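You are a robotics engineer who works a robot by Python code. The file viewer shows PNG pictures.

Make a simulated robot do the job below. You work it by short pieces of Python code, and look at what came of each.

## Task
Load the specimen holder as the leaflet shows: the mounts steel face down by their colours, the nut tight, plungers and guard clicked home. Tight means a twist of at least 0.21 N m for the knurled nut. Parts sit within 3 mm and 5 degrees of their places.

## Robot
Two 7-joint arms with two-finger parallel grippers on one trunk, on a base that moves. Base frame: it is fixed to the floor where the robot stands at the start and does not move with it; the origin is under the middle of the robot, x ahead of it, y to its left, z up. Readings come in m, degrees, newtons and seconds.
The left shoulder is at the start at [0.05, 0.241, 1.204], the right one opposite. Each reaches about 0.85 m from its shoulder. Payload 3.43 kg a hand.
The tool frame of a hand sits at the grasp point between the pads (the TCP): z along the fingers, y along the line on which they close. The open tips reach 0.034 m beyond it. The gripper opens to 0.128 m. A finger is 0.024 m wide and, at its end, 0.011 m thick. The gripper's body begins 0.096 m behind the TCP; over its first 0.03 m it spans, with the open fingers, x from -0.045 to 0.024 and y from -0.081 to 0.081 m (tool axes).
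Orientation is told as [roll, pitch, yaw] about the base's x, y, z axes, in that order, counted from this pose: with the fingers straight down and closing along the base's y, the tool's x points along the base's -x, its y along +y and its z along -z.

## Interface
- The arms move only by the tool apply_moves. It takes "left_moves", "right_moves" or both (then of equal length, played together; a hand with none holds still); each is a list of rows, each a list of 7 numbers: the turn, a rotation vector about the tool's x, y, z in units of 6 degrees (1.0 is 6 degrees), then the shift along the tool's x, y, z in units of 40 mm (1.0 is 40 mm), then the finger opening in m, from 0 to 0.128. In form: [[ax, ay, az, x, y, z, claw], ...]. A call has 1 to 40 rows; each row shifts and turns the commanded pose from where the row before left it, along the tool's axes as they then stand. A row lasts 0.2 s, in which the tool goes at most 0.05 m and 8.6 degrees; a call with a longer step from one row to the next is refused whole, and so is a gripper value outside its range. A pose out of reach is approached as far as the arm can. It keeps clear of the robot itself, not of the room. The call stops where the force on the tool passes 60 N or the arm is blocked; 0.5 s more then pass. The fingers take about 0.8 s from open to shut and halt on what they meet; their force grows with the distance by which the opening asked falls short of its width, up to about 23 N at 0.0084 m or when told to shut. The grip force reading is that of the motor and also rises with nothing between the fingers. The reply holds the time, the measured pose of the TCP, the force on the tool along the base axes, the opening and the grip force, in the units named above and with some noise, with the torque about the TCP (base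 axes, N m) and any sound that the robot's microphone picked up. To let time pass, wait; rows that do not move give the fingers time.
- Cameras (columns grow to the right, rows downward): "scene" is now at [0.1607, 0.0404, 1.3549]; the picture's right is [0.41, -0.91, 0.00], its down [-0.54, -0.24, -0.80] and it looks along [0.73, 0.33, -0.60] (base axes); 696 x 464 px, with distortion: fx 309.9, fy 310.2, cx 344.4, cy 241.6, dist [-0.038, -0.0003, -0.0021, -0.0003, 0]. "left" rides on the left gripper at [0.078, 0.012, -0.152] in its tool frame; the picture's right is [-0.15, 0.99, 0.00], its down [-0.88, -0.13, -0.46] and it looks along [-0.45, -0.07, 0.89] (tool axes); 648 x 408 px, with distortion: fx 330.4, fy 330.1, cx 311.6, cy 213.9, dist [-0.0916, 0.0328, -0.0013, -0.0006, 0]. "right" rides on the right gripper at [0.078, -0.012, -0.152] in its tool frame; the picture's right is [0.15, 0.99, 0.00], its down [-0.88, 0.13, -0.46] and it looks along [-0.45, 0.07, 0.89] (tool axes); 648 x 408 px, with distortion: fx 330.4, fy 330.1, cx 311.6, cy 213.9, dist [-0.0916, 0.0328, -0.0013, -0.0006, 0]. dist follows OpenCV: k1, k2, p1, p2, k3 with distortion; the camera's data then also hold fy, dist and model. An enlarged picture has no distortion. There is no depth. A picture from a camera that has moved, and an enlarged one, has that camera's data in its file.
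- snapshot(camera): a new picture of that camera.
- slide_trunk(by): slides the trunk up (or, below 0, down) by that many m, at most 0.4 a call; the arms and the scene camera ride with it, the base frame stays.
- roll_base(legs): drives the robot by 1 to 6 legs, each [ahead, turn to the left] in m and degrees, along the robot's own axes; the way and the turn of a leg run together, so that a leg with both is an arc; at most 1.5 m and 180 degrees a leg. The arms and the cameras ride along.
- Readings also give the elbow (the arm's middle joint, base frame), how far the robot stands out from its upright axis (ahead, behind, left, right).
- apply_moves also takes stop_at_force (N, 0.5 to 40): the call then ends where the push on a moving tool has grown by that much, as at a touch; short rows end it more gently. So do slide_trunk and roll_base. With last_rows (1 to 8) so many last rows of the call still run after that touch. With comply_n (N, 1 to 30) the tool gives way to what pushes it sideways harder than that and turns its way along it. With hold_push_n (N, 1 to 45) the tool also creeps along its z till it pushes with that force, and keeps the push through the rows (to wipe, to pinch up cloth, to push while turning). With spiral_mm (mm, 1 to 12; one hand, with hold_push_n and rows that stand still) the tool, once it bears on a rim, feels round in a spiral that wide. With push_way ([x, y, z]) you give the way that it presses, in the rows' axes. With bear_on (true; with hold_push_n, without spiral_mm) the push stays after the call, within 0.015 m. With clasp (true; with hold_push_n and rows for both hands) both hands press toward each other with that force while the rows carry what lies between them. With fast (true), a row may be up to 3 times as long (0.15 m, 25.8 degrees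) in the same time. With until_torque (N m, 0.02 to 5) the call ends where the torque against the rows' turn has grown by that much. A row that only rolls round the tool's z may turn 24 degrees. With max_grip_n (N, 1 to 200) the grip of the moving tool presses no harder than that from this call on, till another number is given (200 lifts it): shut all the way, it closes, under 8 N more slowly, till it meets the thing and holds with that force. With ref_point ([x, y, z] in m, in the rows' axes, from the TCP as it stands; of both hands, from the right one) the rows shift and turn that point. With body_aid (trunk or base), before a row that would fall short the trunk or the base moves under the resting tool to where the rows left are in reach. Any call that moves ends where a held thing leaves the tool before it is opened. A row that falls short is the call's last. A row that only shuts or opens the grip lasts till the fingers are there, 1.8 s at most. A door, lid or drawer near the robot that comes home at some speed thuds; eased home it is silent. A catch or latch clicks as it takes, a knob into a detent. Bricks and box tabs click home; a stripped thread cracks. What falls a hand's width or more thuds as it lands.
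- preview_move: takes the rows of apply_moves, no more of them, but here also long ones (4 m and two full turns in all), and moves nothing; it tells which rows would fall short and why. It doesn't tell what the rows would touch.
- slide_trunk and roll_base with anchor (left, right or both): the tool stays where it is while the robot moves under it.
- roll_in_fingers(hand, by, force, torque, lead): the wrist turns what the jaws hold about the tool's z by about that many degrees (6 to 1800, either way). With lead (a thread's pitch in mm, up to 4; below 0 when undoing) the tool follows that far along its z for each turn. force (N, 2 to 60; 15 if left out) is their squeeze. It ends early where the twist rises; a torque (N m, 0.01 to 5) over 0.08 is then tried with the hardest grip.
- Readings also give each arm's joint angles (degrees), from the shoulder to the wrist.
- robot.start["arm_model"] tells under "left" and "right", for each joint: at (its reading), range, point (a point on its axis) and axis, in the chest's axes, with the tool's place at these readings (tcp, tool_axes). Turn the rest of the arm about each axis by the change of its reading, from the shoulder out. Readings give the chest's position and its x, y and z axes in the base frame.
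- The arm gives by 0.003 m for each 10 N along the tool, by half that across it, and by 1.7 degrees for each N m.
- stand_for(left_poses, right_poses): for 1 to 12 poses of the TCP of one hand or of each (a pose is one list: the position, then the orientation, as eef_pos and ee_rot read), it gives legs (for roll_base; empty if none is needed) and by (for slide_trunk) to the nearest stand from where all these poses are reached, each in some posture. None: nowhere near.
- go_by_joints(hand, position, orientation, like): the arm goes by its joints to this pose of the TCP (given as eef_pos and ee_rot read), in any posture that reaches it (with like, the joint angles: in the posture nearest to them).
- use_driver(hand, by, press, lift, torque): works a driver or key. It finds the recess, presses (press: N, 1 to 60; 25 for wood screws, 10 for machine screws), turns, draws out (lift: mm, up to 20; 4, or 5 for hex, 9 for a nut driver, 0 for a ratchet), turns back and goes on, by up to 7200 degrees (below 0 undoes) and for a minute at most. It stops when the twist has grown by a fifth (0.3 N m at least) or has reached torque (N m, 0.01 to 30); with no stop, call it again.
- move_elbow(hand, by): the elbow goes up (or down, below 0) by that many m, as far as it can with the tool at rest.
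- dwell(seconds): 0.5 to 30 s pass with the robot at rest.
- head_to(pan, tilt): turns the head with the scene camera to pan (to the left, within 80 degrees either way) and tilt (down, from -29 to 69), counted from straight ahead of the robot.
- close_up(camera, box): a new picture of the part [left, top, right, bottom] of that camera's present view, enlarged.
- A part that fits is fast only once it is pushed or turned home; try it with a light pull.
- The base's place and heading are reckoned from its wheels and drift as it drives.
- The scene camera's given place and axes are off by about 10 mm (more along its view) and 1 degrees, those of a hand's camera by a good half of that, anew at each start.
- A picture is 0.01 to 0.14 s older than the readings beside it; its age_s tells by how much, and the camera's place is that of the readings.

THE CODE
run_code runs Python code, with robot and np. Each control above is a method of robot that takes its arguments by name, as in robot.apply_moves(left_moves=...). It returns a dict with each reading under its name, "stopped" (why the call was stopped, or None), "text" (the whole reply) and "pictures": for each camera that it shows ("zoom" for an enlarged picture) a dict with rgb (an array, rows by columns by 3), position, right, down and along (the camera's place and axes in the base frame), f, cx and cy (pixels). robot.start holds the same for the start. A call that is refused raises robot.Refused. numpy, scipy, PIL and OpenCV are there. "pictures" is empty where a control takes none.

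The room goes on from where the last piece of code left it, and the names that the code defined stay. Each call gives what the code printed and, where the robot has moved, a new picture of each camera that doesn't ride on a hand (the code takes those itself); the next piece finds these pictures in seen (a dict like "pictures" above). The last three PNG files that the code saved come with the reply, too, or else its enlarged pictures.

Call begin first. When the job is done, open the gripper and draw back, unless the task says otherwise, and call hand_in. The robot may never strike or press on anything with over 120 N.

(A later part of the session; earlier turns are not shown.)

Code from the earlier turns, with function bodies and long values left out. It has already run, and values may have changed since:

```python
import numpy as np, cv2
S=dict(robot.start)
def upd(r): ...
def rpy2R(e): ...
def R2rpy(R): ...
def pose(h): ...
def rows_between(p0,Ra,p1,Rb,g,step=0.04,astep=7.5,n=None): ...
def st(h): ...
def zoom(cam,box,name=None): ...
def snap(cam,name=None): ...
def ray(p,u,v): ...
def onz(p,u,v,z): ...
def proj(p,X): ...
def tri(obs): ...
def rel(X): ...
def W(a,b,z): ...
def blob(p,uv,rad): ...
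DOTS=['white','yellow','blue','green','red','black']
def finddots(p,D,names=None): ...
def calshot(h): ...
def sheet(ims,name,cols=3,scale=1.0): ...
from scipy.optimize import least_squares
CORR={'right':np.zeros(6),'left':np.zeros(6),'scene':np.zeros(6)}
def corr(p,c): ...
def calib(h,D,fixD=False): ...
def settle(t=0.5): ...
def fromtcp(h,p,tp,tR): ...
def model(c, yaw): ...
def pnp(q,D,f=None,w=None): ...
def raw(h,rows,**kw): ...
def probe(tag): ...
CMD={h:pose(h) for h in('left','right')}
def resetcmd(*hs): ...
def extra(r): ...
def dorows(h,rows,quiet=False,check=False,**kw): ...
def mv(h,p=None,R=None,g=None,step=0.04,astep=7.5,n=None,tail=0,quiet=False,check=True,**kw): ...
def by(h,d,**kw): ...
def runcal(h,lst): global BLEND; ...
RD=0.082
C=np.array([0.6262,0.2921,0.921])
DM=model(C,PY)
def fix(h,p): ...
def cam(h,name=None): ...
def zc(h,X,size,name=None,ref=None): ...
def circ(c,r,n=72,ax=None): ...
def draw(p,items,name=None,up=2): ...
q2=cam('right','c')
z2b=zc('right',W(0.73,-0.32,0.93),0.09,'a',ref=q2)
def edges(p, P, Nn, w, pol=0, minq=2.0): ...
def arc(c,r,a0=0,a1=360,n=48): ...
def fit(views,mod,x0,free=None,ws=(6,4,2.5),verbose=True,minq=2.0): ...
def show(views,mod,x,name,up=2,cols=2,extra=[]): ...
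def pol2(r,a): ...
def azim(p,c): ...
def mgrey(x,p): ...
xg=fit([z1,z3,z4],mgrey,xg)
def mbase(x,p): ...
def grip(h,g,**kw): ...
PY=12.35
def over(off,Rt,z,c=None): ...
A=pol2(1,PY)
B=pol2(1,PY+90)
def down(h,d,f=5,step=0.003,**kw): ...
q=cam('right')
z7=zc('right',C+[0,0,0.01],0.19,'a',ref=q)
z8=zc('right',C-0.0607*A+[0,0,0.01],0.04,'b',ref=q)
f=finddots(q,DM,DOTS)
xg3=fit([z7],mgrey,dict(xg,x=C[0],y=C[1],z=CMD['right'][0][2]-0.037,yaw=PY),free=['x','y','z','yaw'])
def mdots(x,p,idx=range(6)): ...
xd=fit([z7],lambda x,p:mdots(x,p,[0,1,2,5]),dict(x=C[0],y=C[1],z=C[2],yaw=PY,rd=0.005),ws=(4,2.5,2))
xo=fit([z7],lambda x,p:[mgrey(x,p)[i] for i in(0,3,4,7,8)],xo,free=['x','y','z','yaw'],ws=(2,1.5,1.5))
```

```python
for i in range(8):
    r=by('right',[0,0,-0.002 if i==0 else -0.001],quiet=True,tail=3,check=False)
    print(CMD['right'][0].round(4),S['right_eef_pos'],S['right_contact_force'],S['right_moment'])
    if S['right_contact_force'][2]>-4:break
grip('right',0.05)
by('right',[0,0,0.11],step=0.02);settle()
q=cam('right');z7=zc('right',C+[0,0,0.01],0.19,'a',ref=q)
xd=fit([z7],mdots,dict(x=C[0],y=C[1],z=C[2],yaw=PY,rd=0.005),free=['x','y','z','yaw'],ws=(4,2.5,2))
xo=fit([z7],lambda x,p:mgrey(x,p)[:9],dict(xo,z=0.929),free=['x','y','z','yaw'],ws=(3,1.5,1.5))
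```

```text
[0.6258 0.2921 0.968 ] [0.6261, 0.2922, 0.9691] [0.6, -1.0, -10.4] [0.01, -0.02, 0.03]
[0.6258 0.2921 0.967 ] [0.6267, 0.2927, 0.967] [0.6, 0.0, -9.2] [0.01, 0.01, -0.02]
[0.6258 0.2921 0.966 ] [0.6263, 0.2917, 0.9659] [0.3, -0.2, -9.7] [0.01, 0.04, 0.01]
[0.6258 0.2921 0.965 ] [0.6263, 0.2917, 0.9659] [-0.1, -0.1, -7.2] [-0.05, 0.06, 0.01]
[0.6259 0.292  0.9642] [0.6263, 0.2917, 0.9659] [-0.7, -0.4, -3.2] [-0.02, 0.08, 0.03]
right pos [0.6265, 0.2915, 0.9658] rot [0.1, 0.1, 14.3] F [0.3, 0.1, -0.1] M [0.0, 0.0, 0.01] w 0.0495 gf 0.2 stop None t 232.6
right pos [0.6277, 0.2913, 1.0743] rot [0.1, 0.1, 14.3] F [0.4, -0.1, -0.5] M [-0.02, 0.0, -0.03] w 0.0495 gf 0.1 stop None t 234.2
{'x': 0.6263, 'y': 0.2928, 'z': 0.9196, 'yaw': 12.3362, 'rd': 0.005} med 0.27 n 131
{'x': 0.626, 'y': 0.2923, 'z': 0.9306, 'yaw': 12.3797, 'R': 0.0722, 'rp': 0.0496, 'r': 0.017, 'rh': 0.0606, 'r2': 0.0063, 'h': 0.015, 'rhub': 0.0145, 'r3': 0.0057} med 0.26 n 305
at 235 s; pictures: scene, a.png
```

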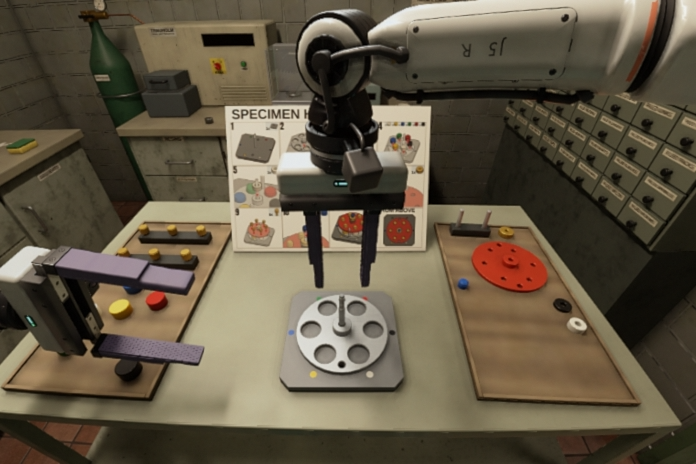

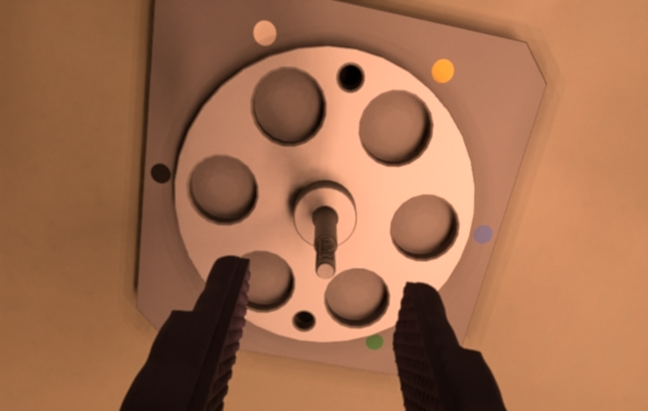

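```python
P1=onz(z2b,311,368,0.975);P2=onz(q2,350,281,0.975);print(P1,P2,rel(P1),rel(P2))
mv('right',W(0.55,-0.26,1.08),[0,-10,12],g=0.06,quiet=True)
Pm=(P1+P2)/2
for t in(-15,-20,-25,-30,-35):
    print(t,robot.preview_move(right_moves=rows_between(*CMD['right'],Pm+[0,0,0.06],rpy2R([0,t,12]),0.06))['text'][:100],'|',robot.preview_move(right_moves=rows_between(*CMD['right'],Pm+[0,0,0.0],rpy2R([0,t,12]),0.06))['text'][:100])
```

```text
[0.96481772 0.03404169 0.975     ] [0.95433785 0.09356461 0.975     ] [ 0.731 -0.319  0.975] [ 0.733 -0.259  0.975]
-15 right hand would fall short: row 5 (row 5: joint 7 at its end (1 is at the shoulder); short by 0.021 | right hand would fall short: row 6 (row 6: joint 7 at its end (1 is at the shoulder); short by 0.021
-20 every row is in reach | every row is in reach
-25 every row is in reach | every row is in reach
-30 every row is in reach | every row is in reach
-35 every row is in reach | every row is in reach
at 237 s; pictures: scene
```

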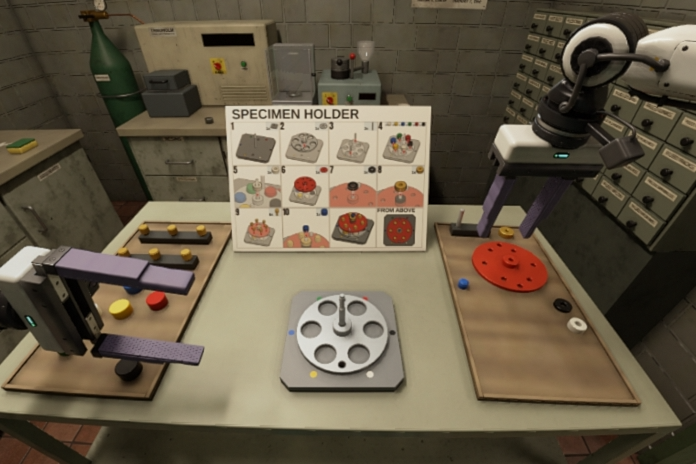

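```python
VP=[]
for off,e in [(-0.04*A+0.08*B+[0,0,0.08],[-15,-25,12]),(-0.03*A-0.08*B+[0,0,0.08],[10,-28,25]),(-0.025*A+[0,0,0.07],[0,-25,12])]:
    try:
        mv('right',Pm+off,e,g=0.09,quiet=True);settle();print(S['right_joint angles'],S['right_elbow'])
        q=cam('right');VP.append((q,zc('right',Pm+[0,0,-0.015]-0.02*B,0.11,ref=q)))
    except RuntimeError as ex:print(ex)
sheet([v[1]['rgb'] for v in VP]+[VP[-1][0]['rgb']],'a',2)
```

```text
[108.8, 15.7, -116.8, 57.1, -90.5, 72.8, -135.7] [0.5815, -0.0349, 1.2906]
PREVIEW: right hand would fall short: row 4, 5 (row 4: joint 7 at its end (1 is at the shoulder); short by 0.017 m and 4.0 degrees; another posture of the arm reaches the last pose; with body_aid the robot looks for a place from which the rows are in reach)
[104.5, 30.6, -109.4, 54.8, -82.7, 64.1, -156.5] [0.575, -0.1106, 1.2646]
at 240 s; pictures: scene, a.png
```

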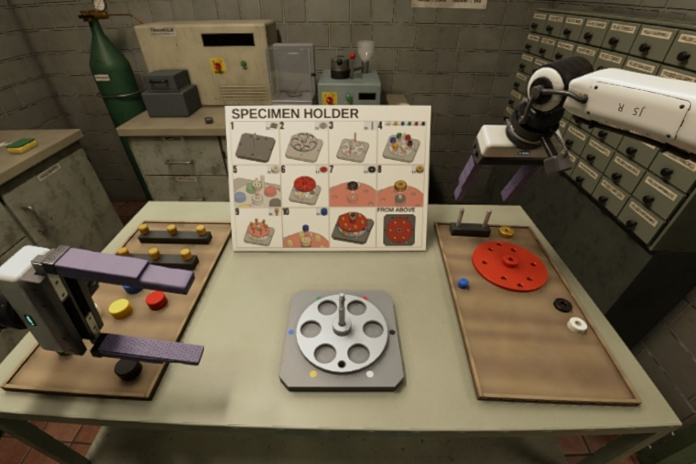

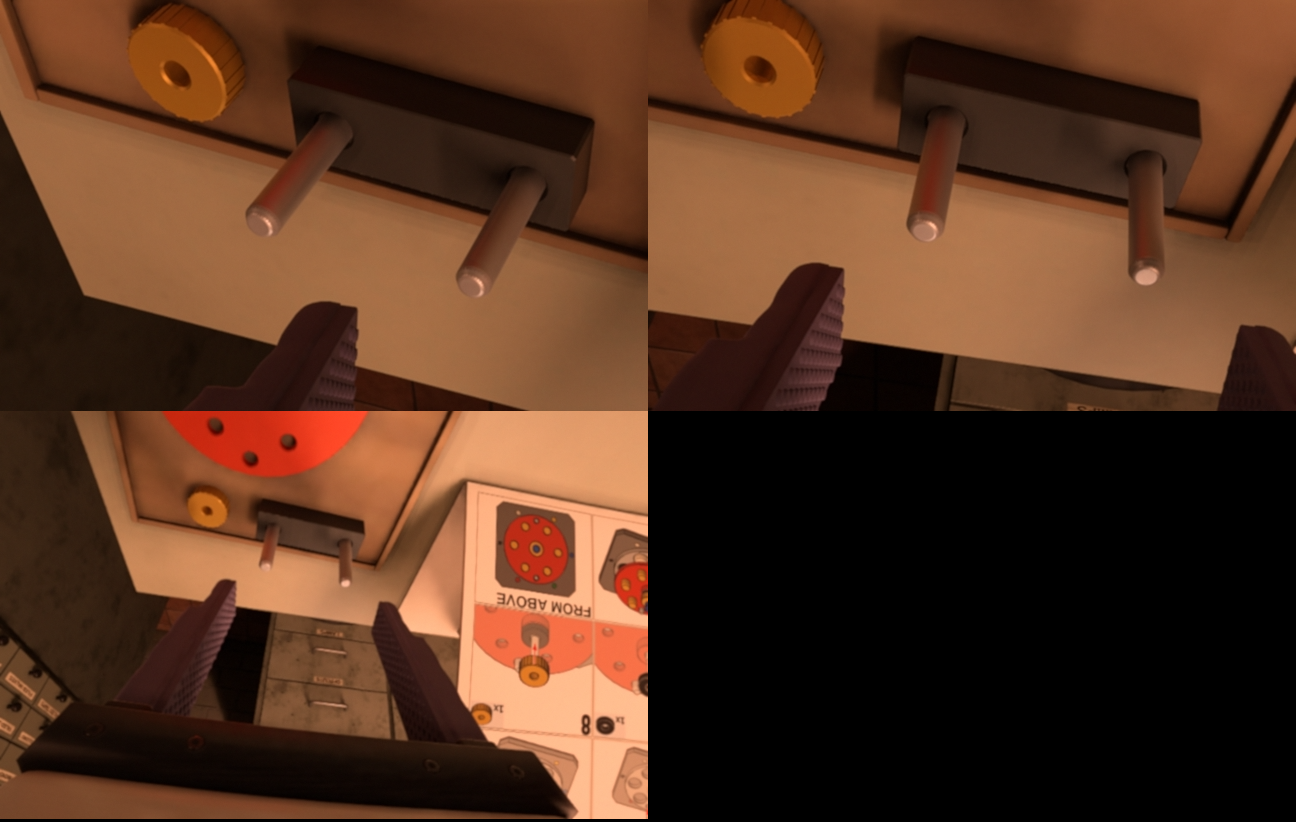

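```python
P1,e=tri([(z2b,310.5,368.5),(VP[0][1],260.5,224),(VP[1][1],925.5-648,230.5)]);print(P1,e)
P2,e=tri([(q2,350,281),(VP[0][1],472,285),(VP[1][1],1146.5-648,276)]);print(P2,e)
N0,e=tri([(z2b,83,138),(VP[0][1],176,74),(VP[1][1],760-648,69)]);print(N0,e)
ps=snap('scene')
known=[(DM['white'],(370,374.5)),(DM['yellow'],(313.5,374.5)),(DM['blue'],(291,332.5)),(DM['black'],(391.5,333)),(P1,(489,213)),(P2,(462,211)),(N0,(507,229.5)),(C+[0,0,0.091],(342.5,296))]
s=least_squares(lambda c:np.concatenate([proj(corr(ps,c),X)-u for X,u in known]+[c[3:]/0.02,c[:3]/0.03]),np.zeros(6));CORR['scene']=s.x;print(s.x,s.fun.round(1))
qs=corr(ps,CORR['scene']);qh=VP[1][0]
L0,e=tri([(qs,426,251),(qh,468,71)]);print(rel(L0),e)
o,w=ray(qs,431.5,106)
for t in np.arange(0.5,0.75,0.02):
    X=o+t*w;print(rel(X),proj(qh,L0+(X-L0)*0.5).round(0))
```

```text
[0.95960652 0.03233574 0.97866219] [0.0005947208920620042, 0.00035598661758414027, 0.0005718326994852571]
[0.95161123 0.0913442  0.97773209] [0.0007101278546652336, 6.0751537560533544e-05, 0.0007250679726186906]
[ 0.96747992 -0.02164374  0.92737912] [0.0003475070019663837, 0.00048614652293241126, 0.000807284035353974]
[ 0.00999704  0.00053956 -0.01270109  0.00031669  0.00143005 -0.01316012] [-0.2  0.   0.  -0.   0.4  0.2  0.5 -0.1  0.4 -1.4  0.2 -0.5 -0.7  1.7 -0.4  0.1  0.   0.1 -0.7  0.3  0.  -0.4]
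[ 0.668 -0.18   0.912] [3.287922448598324e-05, 3.28792244859538e-05]
[ 0.624 -0.124  1.226] [643. 227.]
[ 0.643 -0.129  1.22 ] [616. 233.]
[ 0.662 -0.134  1.215] [592. 239.]
[ 0.68  -0.139  1.21 ] [570. 244.]
[ 0.699 -0.144  1.205] [551. 249.]
[ 0.718 -0.149  1.2  ] [533. 253.]
[ 0.736 -0.154  1.195] [517. 257.]
[ 0.755 -0.159  1.19 ] [503. 261.]
[ 0.774 -0.164  1.184] [489. 264.]
[ 0.793 -0.168  1.179] [477. 267.]
[ 0.811 -0.173  1.174] [465. 270.]
[ 0.83  -0.178  1.169] [454. 273.]
[ 0.849 -0.183  1.164] [444. 275.]
at 240 s; pictures: none, as the robot has not moved
```

```python
RP=rpy2R([0,-25,PY-4])
def gp(X,R,d): return np.array(X)-R[:,2]*d   # TCP so that X lies d beyond it
tp=gp(P1+[0,0,-0.014],RP,0.022)
mv('right',tp+[0,0,0.045],RP,g=0.04,quiet=True)
mv('right',tp,RP,step=0.015);settle();print(S['right_joint angles'])
q=cam('right');z=zc('right',P1+[0,0,-0.02],0.08,ref=q)
draw(z,[circ(P1,0.003,12),circ(P1-[0,0,0.003],0.0047,18),[P1-[0,0,k] for k in np.arange(0,0.05,0.005)]],'a')
```

```text
right pos [0.9508, 0.0318, 0.985] rot [0.0, -25.1, 8.4] F [-0.1, -0.9, 0.0] M [-0.01, 0.02, 0.0] w 0.0402 gf 0.0 stop None t 242.4
[98.0, 30.7, -110.1, 50.3, -84.4, 59.0, -156.1]
at 243 s; pictures: scene, a.png
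```

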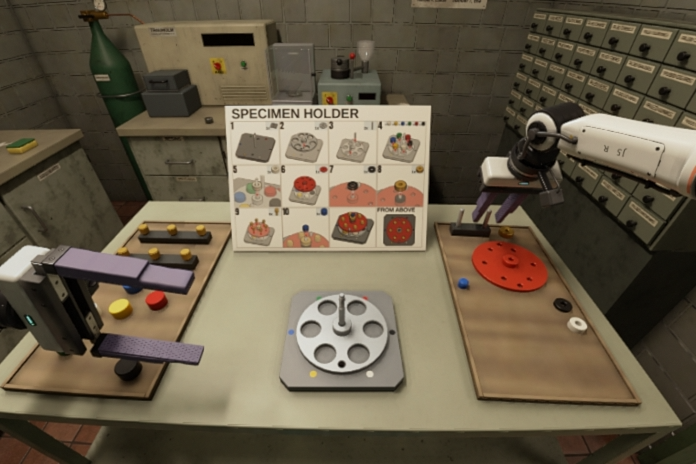

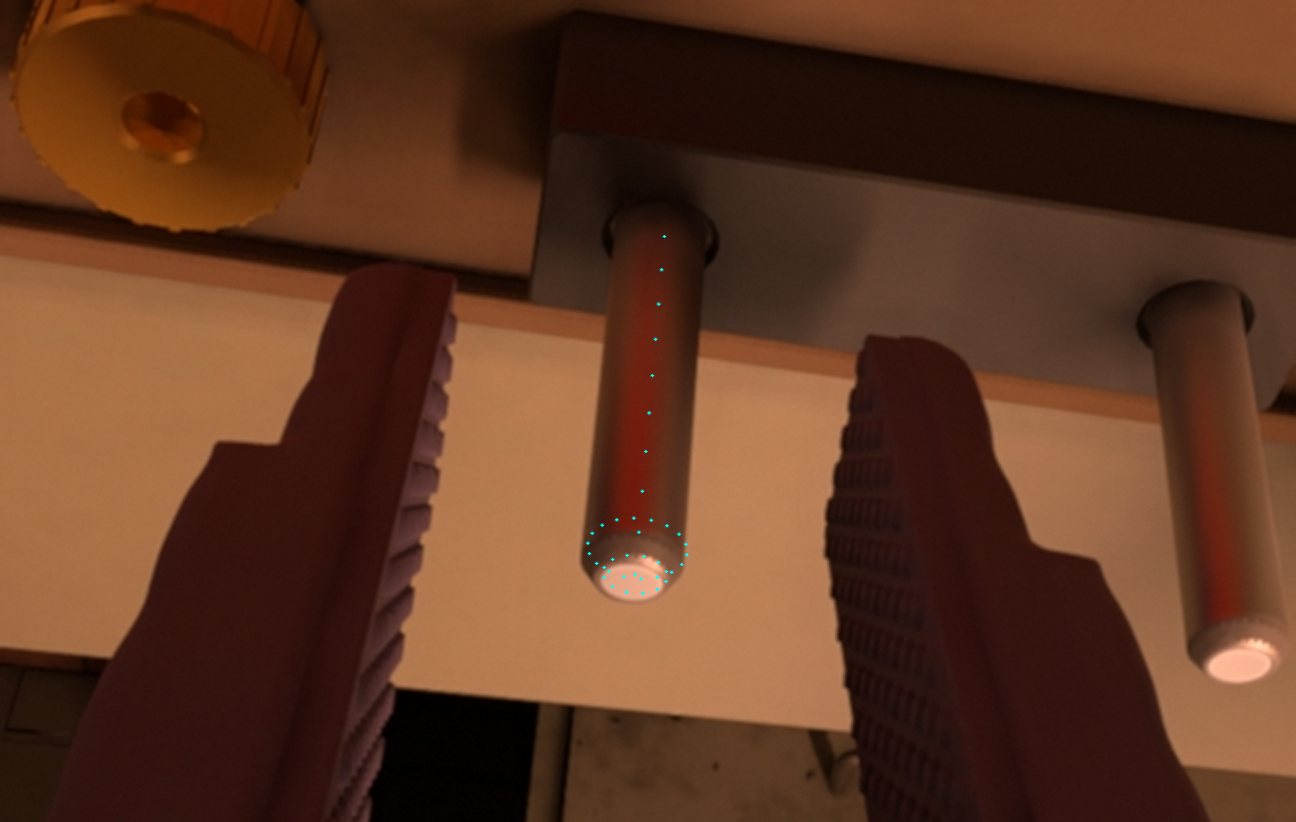

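```python
grip('right',0.0)
offP=CMD['right'][1].T@(P1-CMD['right'][0])
by('right',[0,0,0.03],step=0.006,tail=2)
by('right',[0,0,0.09]-0.05*A,step=0.03,quiet=True)
HF=C+0.0607*A;HN=C-0.0607*A
RPP=rpy2R([0,-25,PY])
mv('right',over(offP,RPP,1.10,HF-0.12*B),RPP,quiet=True)
mv('right',over(offP,RPP,1.10,HF),RPP,quiet=True)
mv('right',over(offP,RPP,0.930+0.064+0.008,HF),RPP,step=0.02,tail=2);settle()
def pinmodel(top): return [circ(top,0.003,12),circ(top-[0,0,0.003],0.005,18),circ(top-[0,0,0.061],0.005,18),[top-[0,0,k] for k in np.arange(0,0.066,0.004)]]
def look2(h,Hc,items,size=0.09,dz=0.03):
    o='left' if h=='right' else 'right'
    z1=zc(h,Hc+[0,0,dz],size);z2=zc(o,Hc+[0,0,dz],size)
    sheet([draw(z1,items),draw(z2,items)],'a',1);return z1,z2
top=CMD['right'][0]+CMD['right'][1]@offP;Hc=np.r_[HF[:2],0.930]
za,zb=look2('right',Hc,pinmodel(top)+[circ(Hc,0.0063,24)])
```

```text
right pos [0.9507, 0.0316, 0.9853] rot [0.0, -25.1, 8.4] F [0.2, 0.4, -0.1] M [-0.01, -0.01, 0.03] w 0.0089 gf 23.0 stop None t 244.1
right pos [0.95, 0.0317, 1.0137] rot [0.0, -25.1, 8.4] F [0.7, -0.8, -1.0] M [-0.03, 0.01, -0.02] w 0.0089 gf 22.7 stop None t 245.6
right pos [0.6758, 0.3032, 1.0068] rot [0.0, -25.1, 12.7] F [-0.5, 0.5, -0.4] M [-0.03, 0.01, -0.03] w 0.0089 gf 23.0 stop None t 251.3
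at 252 s; pictures: scene, a.png
```

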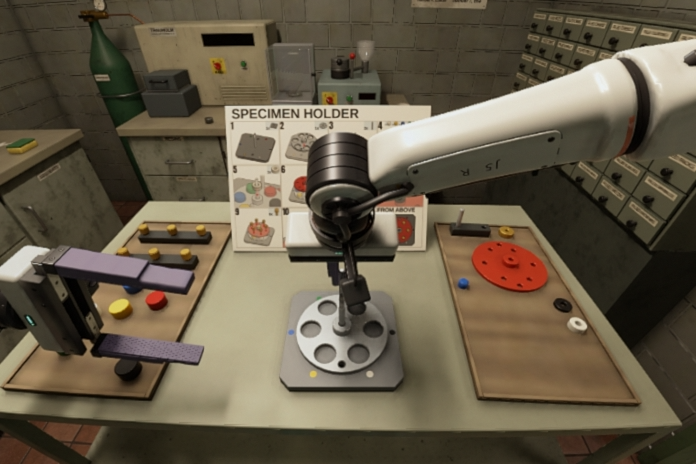

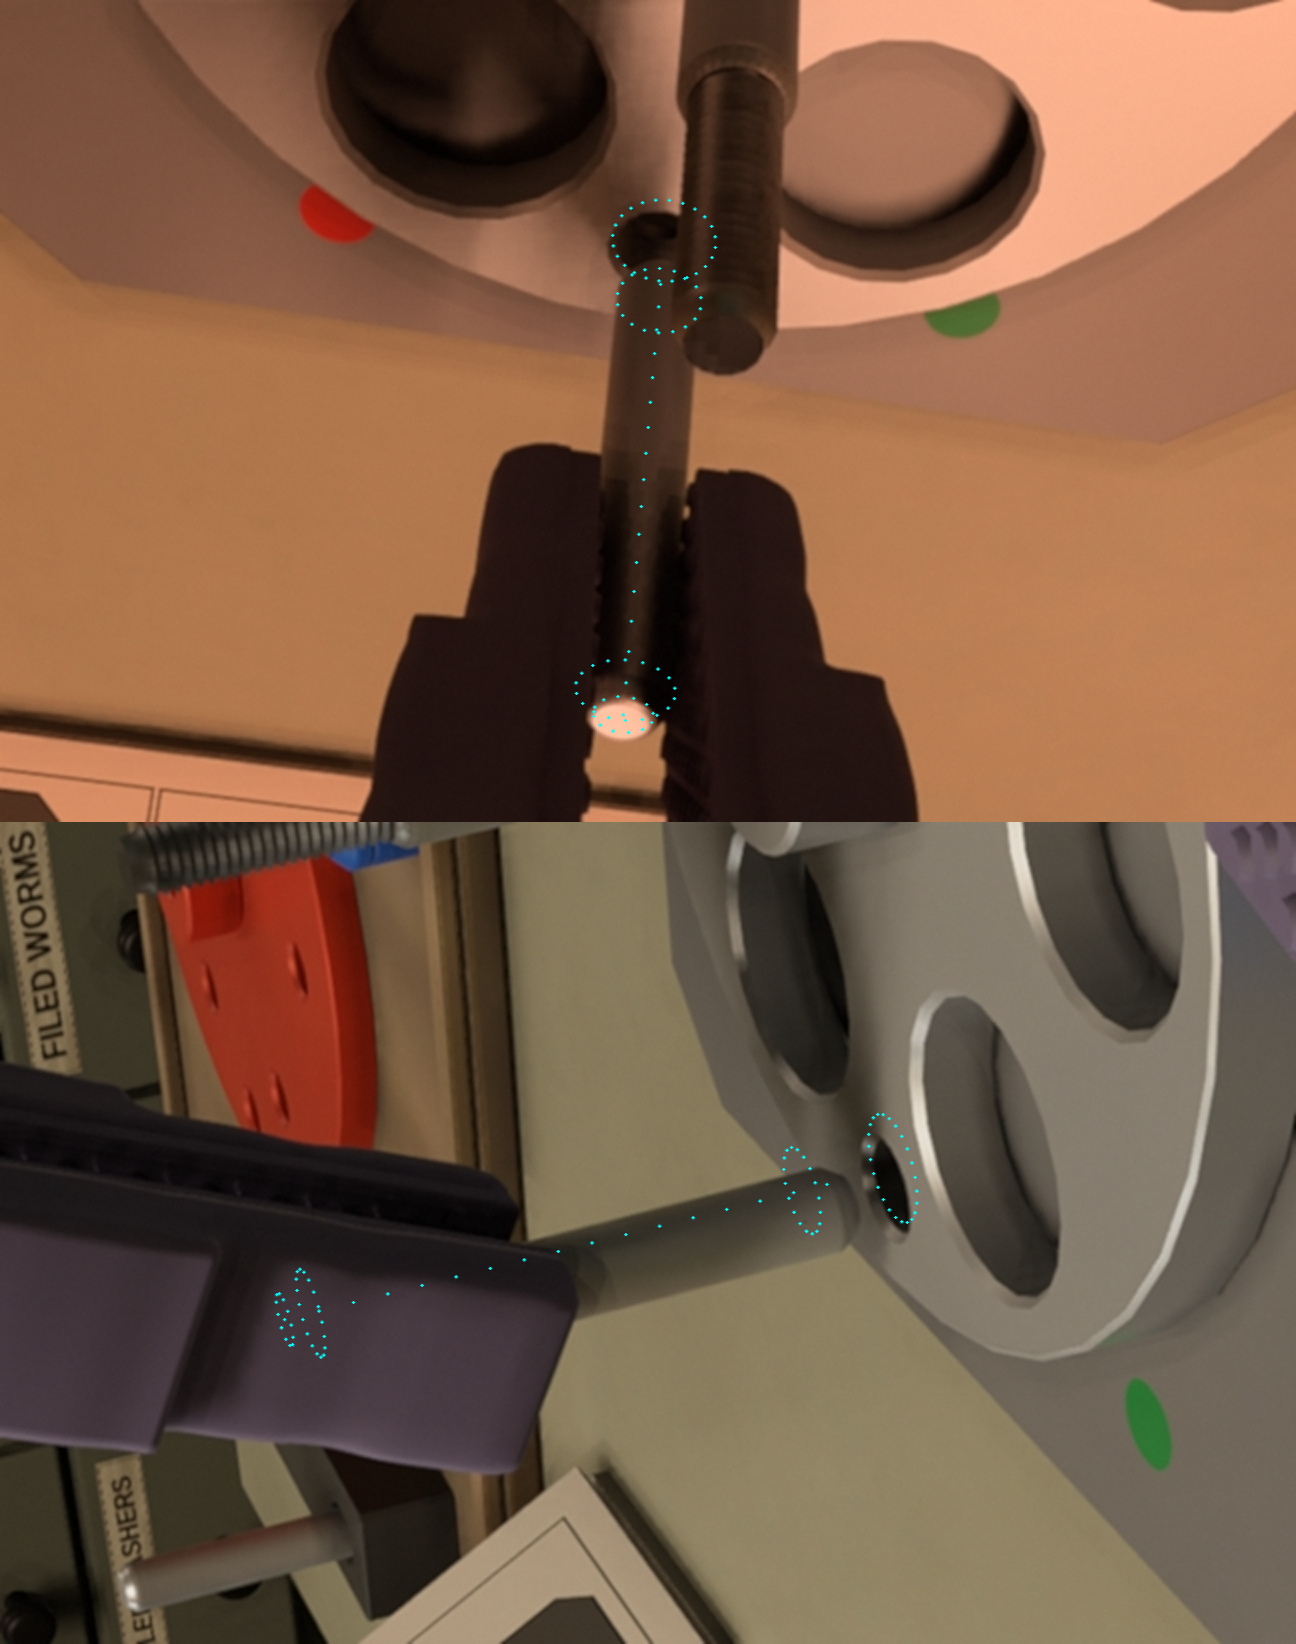

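```python
by('right',-0.0014*A,quiet=True)
def creep(h,steps,fz=3.0,base=0.0):
    for d in steps:
        by(h,[0,0,-d],quiet=True,step=0.002,tail=3,check=False)
        F=np.array(S[h+'_contact_force']);print(CMD[h][0].round(4),S[h+'_eef_pos'][2],'F(A,B,z)',np.round([F@A,F@B,F[2]],1),S[h+'_moment'],S[h+'_grip_width'])
        if F[2]-base>fz or S['stopped']:return True
    return False
creep('right',[0.004,0.002,0.002,0.003,0.003,0.002,0.002,0.002,0.002,0.002,0.002,0.002,0.002])
top=CMD['right'][0]+CMD['right'][1]@offP;print(top)
za,zb=look2('right',Hc,[circ(Hc,0.0063,24)])
```

```text
[0.6749 0.3028 1.0038] 1.0036 F(A,B,z) [0.5 1.2 0.3] [-0.02, -0.01, 0.04] 0.0089
[0.6749 0.3029 1.0019] 1.0032 F(A,B,z) [ 0.2 -0.   0.4] [-0.03, 0.0, 0.0] 0.0089
[0.6749 0.3028 0.9999] 0.9995 F(A,B,z) [ 0.1 -0.3 -0.2] [0.0, 0.02, -0.01] 0.0089
[0.6749 0.3028 0.9969] 0.9967 F(A,B,z) [-0.6 -0.8 -0.4] [0.0, -0.04, -0.01] 0.0089
[0.6749 0.3028 0.9939] 0.9946 F(A,B,z) [ 0.   0.  -0.1] [-0.01, 0.02, 0.02] 0.0089
[0.675  0.3027 0.9919] 0.9921 F(A,B,z) [ 0.  -0.3  0.4] [-0.02, 0.03, -0.01] 0.0089
[0.675  0.3027 0.9899] 0.9896 F(A,B,z) [1.1 0.5 0.2] [0.03, 0.03, -0.02] 0.0089
[0.675  0.3028 0.9879] 0.9881 F(A,B,z) [-1.   0.1 -0.5] [-0.02, -0.01, 0.02] 0.0089
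[0.675  0.3026 0.9859] 0.9861 F(A,B,z) [-0.5  0.3 -0.4] [0.0, 0.0, -0.02] 0.0089
[0.6751 0.3027 0.9839] 0.9838 F(A,B,z) [-0.   0.3  0.2] [-0.04, 0.02, 0.0] 0.0089
[0.6753 0.3027 0.9819] 0.9821 F(A,B,z) [ 0.   0.1 -0.3] [0.04, 0.02, 0.04] 0.0089
[0.6753 0.3027 0.98  ] 0.9809 F(A,B,z) [ 0.1 -1.6  2.7] [-0.03, -0.01, 0.01] 0.0089
[0.6753 0.3027 0.978 ] 0.9808 F(A,B,z) [-0.7 -0.4  5.5] [-0.06, -0.05, 0.04] 0.0089
[0.68438642 0.30465886 0.97205728]
at 267 s; pictures: scene, a.png
```

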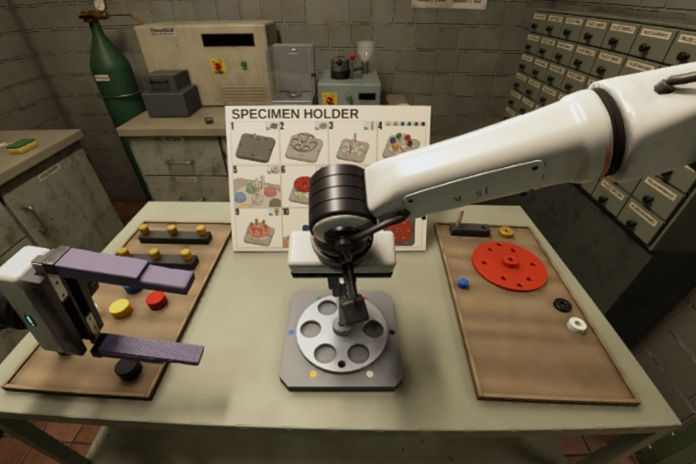

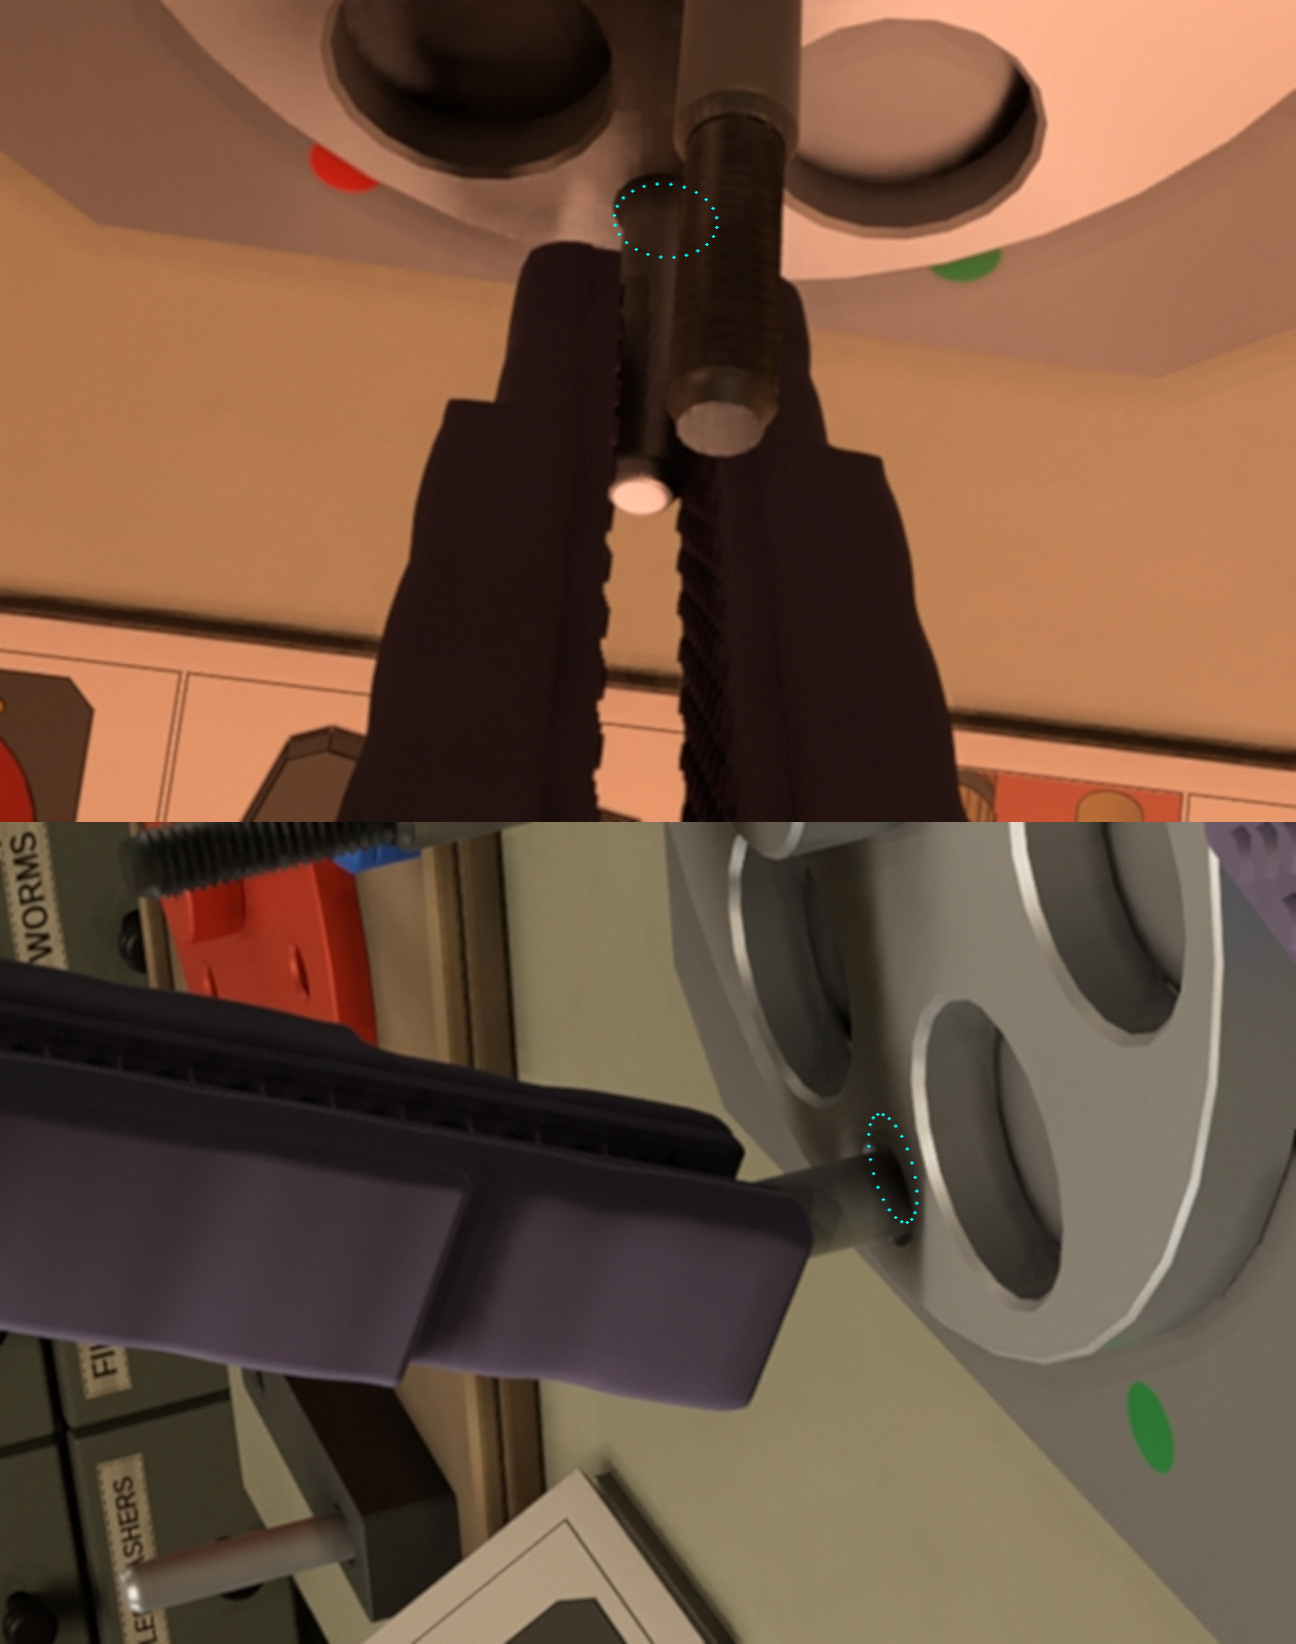

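```python
by('right',[0,0,0.002],quiet=True)
grip('right',0.03,quiet=True)
by('right',[0,0,0.11],step=0.025,quiet=True)
tp=gp(P2+[0,0,-0.014],RP,0.022)
by('right',-0.2*B,quiet=True)
mv('right',tp+[0,0,0.055]-0.06*A,RP,g=0.04,quiet=True)
mv('right',tp+[0,0,0.045],RP,step=0.02,quiet=True)
mv('right',tp,RP,step=0.015);settle();print(S['right_joint angles'])
q=cam('right');z=zc('right',P2+[0,0,-0.02],0.08,ref=q)
draw(z,[circ(P2,0.003,12),circ(P2-[0,0,0.003],0.005,18),[P2-[0,0,k] for k in np.arange(0,0.05,0.005)]],'a')
```

```text
right pos [0.9426, 0.0895, 0.9838] rot [0.2, -25.2, 8.0] F [-0.6, 0.7, 0.5] M [0.02, 0.01, 0.02] w 0.0397 gf 0.1 stop None t 274.9
[98.3, 24.6, -111.4, 50.5, -85.2, 59.1, -149.0]
at 275 s; pictures: scene, a.png
```

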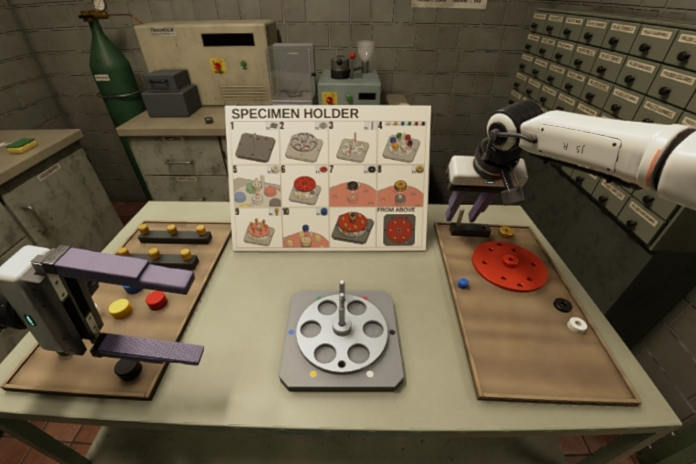

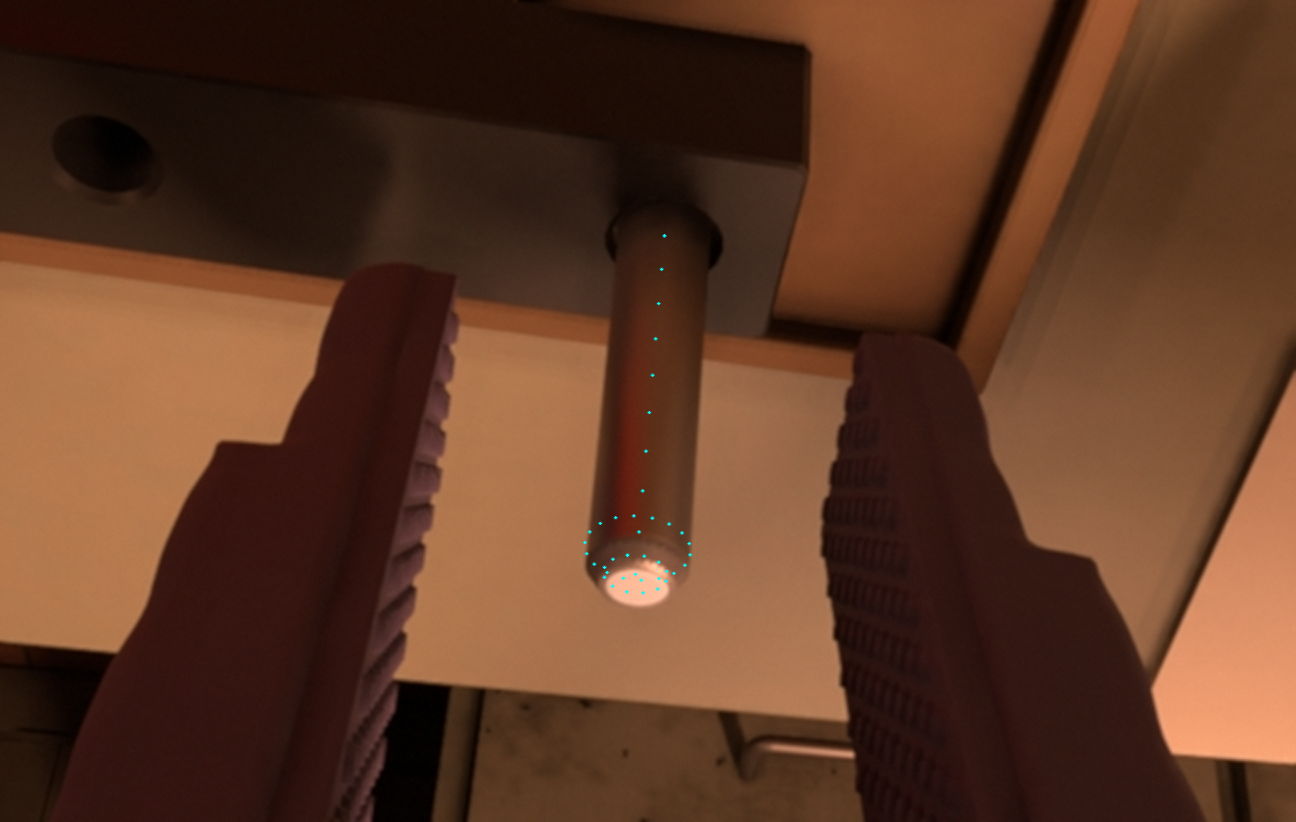

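```python
grip('right',0.0,quiet=True)
offP=CMD['right'][1].T@(P2+0.0014*A-CMD['right'][0])
by('right',[0,0,0.03],step=0.006,quiet=True)
by('right',[0,0,0.09]-0.08*A,step=0.03,quiet=True)
mv('right',over(offP,RPP,1.08,HN-0.14*B),RPP,quiet=True)
mv('right',over(offP,RPP,1.06,HN),RPP,quiet=True)
mv('right',over(offP,RPP,0.930+0.064+0.008,HN),RPP,step=0.02,tail=2);settle();print(S['right_joint angles'],S['right_elbow'])
top=CMD['right'][0]+CMD['right'][1]@offP;Hc=np.r_[HN[:2],0.930]
za,zb=look2('right',Hc,pinmodel(top)+[circ(Hc,0.0063,24)],size=0.07,dz=0.02)
```

```text
right pos [0.5562, 0.277, 1.0086] rot [-0.3, -25.0, 12.2] F [0.1, -0.1, 0.1] M [-0.02, 0.02, -0.01] w 0.0084 gf 23.0 stop None t 283.5
[120.8, 7.8, -110.6, 121.3, -95.4, 70.1, -67.2] [0.5488, 0.007, 1.3541]
at 284 s; pictures: scene, a.png
```

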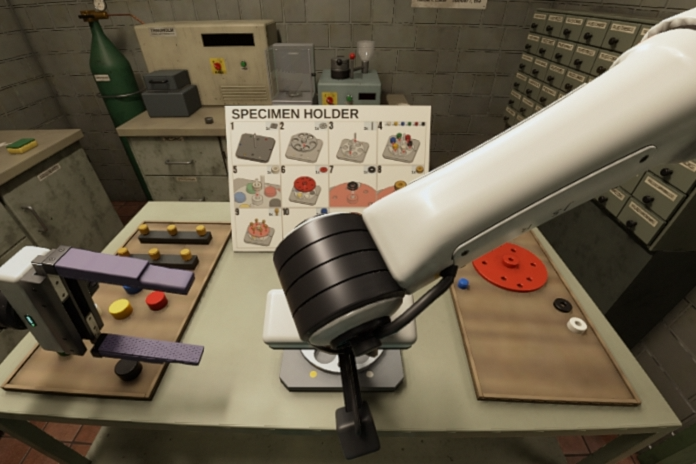

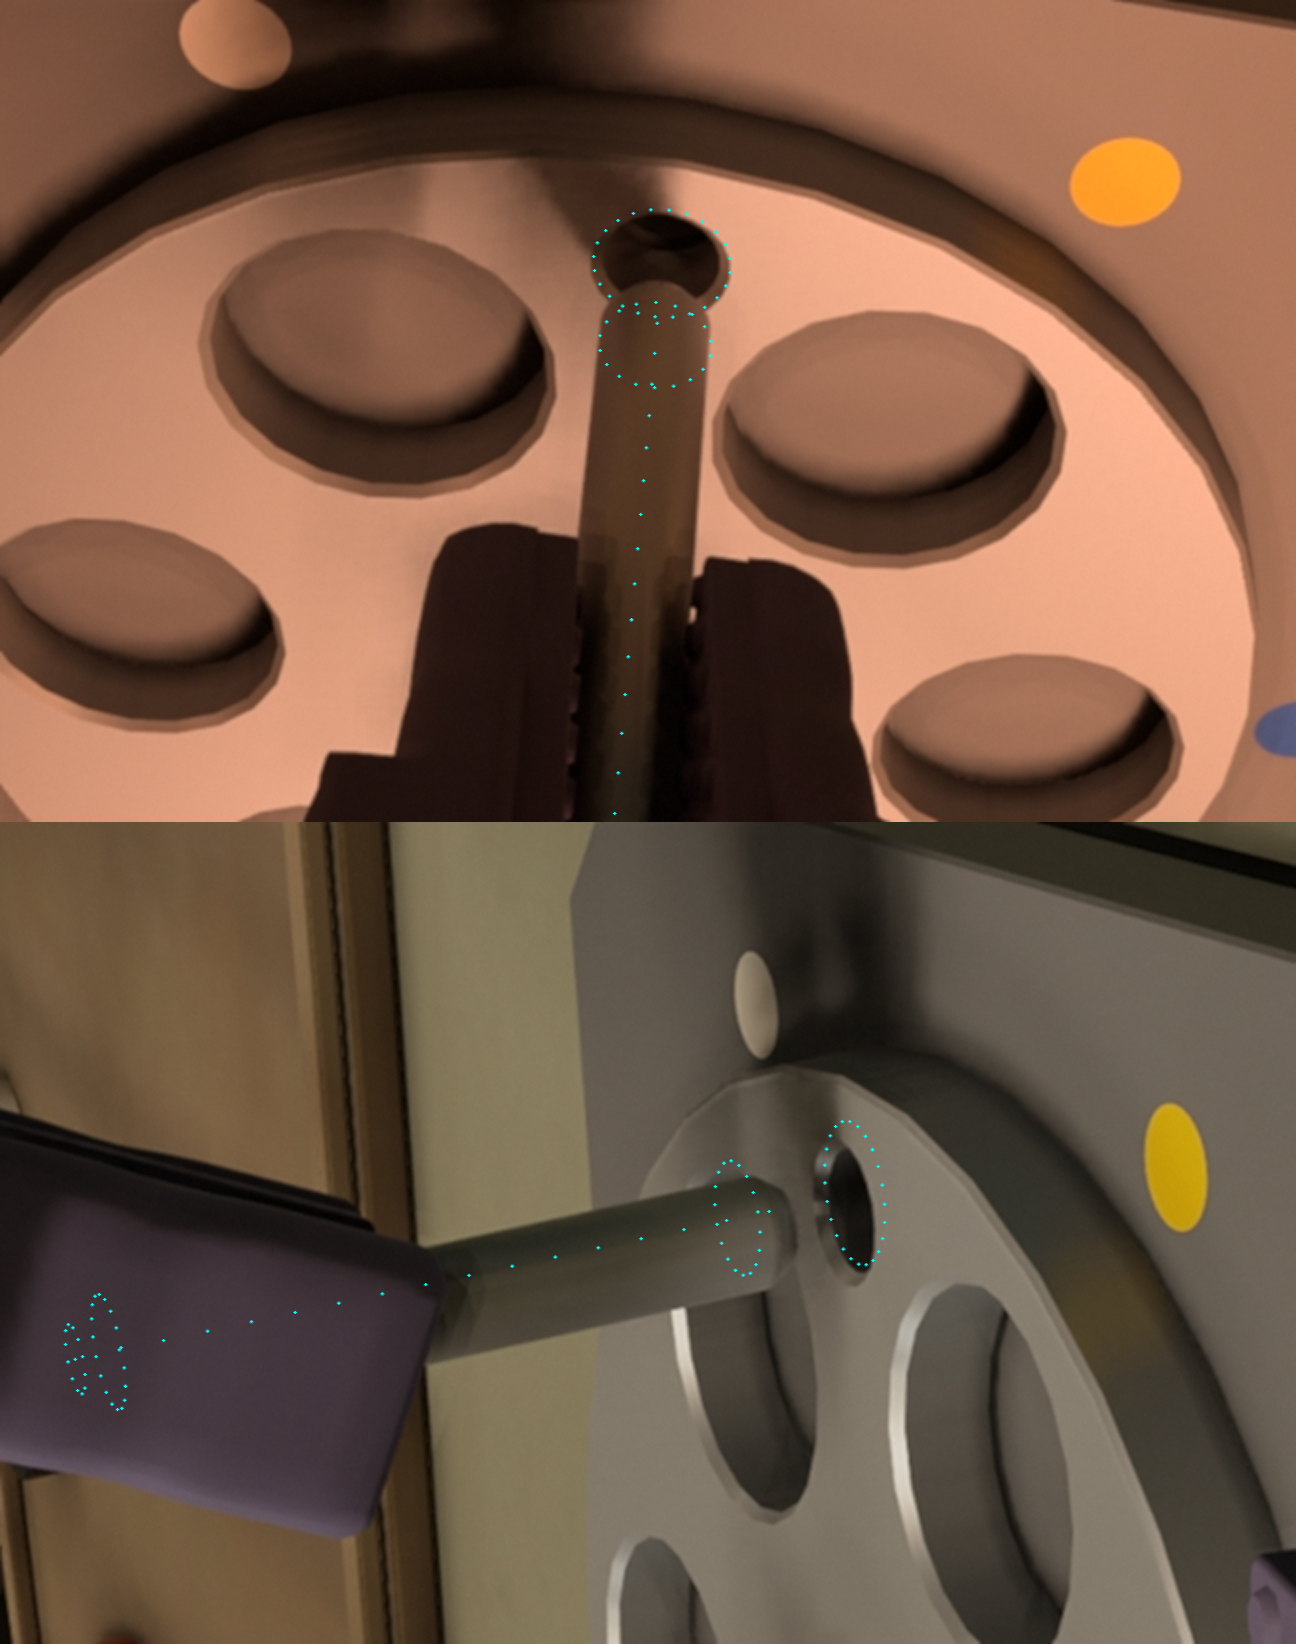

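```python
hit=creep('right',[0.004,0.003,0.003,0.004,0.004,0.004,0.003,0.002,0.002,0.002])
top=CMD['right'][0]+CMD['right'][1]@offP;print(top,hit)
```

```text
[0.5565 0.2768 1.004 ] 1.0037 F(A,B,z) [ 0.1 -0.  -0.4] [0.0, -0.01, 0.02] 0.0084
[0.5565 0.2769 1.0011] 1.0025 F(A,B,z) [-0.  -0.5 -0.3] [0.01, -0.01, -0.01] 0.0084
[0.5565 0.2769 0.9982] 0.9988 F(A,B,z) [-0.1 -0.6 -1.2] [0.01, 0.0, -0.01] 0.0084
[0.5566 0.2769 0.9941] 0.9931 F(A,B,z) [ 0.   0.  -0.6] [-0.01, 0.02, 0.01] 0.0084
[0.5566 0.2769 0.9901] 0.9901 F(A,B,z) [-0.6  0.4 -1.4] [0.01, -0.01, 0.03] 0.0084
[0.5565 0.2771 0.986 ] 0.9857 F(A,B,z) [1.  0.3 0.7] [0.03, -0.08, 0.0] 0.0083
[0.5566 0.2771 0.9831] 0.9832 F(A,B,z) [ 0.4 -0.2 -0.2] [0.0, -0.05, 0.02] 0.0083
[0.5565 0.2771 0.9811] 0.981 F(A,B,z) [0.3 1.  0.6] [0.01, -0.01, -0.02] 0.0083
[0.5565 0.2772 0.9791] 0.9792 F(A,B,z) [-0.6  0.3  2.6] [0.01, 0.0, 0.0] 0.0083
[0.5565 0.2772 0.9771] 0.9792 F(A,B,z) [-0.6  0.   7.3] [-0.08, -0.05, -0.03] 0.0083
[0.5669341  0.27956878 0.97111561] True
at 296 s; pictures: scene
```

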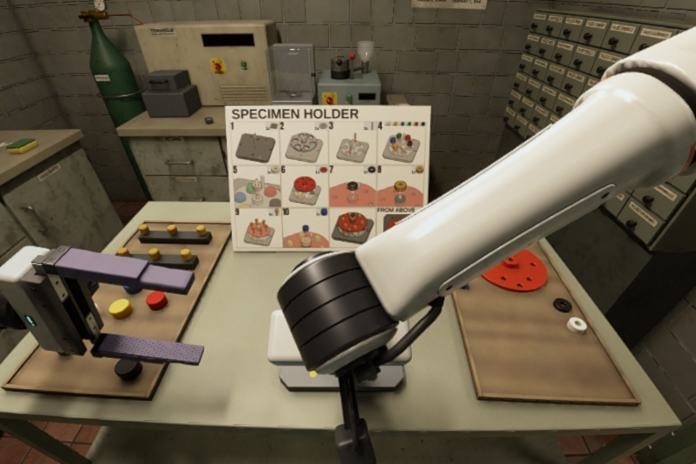

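```python
by('right',[0,0,0.0025],quiet=True)
grip('right',0.03,quiet=True)
by('right',[0,0,0.10],step=0.025,quiet=True)
mv('right',C-0.24*B-0.08*A+[0,0,0.19],[0,0,PY],g=0.128,quiet=True)
settle()
zl=zc('left',C+[0,0,0.04],0.17)
draw(zl,[circ(np.r_[HF[:2],0.9745],0.003,12),circ(np.r_[HN[:2],0.9745],0.003,12)],'a')
mv('left',C+0.22*B-0.08*A+[0,0,0.19],[-60,0,PY],quiet=True);print(rel(S['left_elbow']))
mv('left',C+0.24*B-0.06*A+[0,0,0.19],[-35,0,PY],quiet=True);print(rel(S['left_elbow']),S['left_joint angles'])
```

```text
[0.14  0.493 1.042]
[0.19  0.505 1.118] [51.6, 60.4, -20.5, 111.8, -68.6, 103.2, -128.9]
at 304 s; pictures: scene, a.png
```

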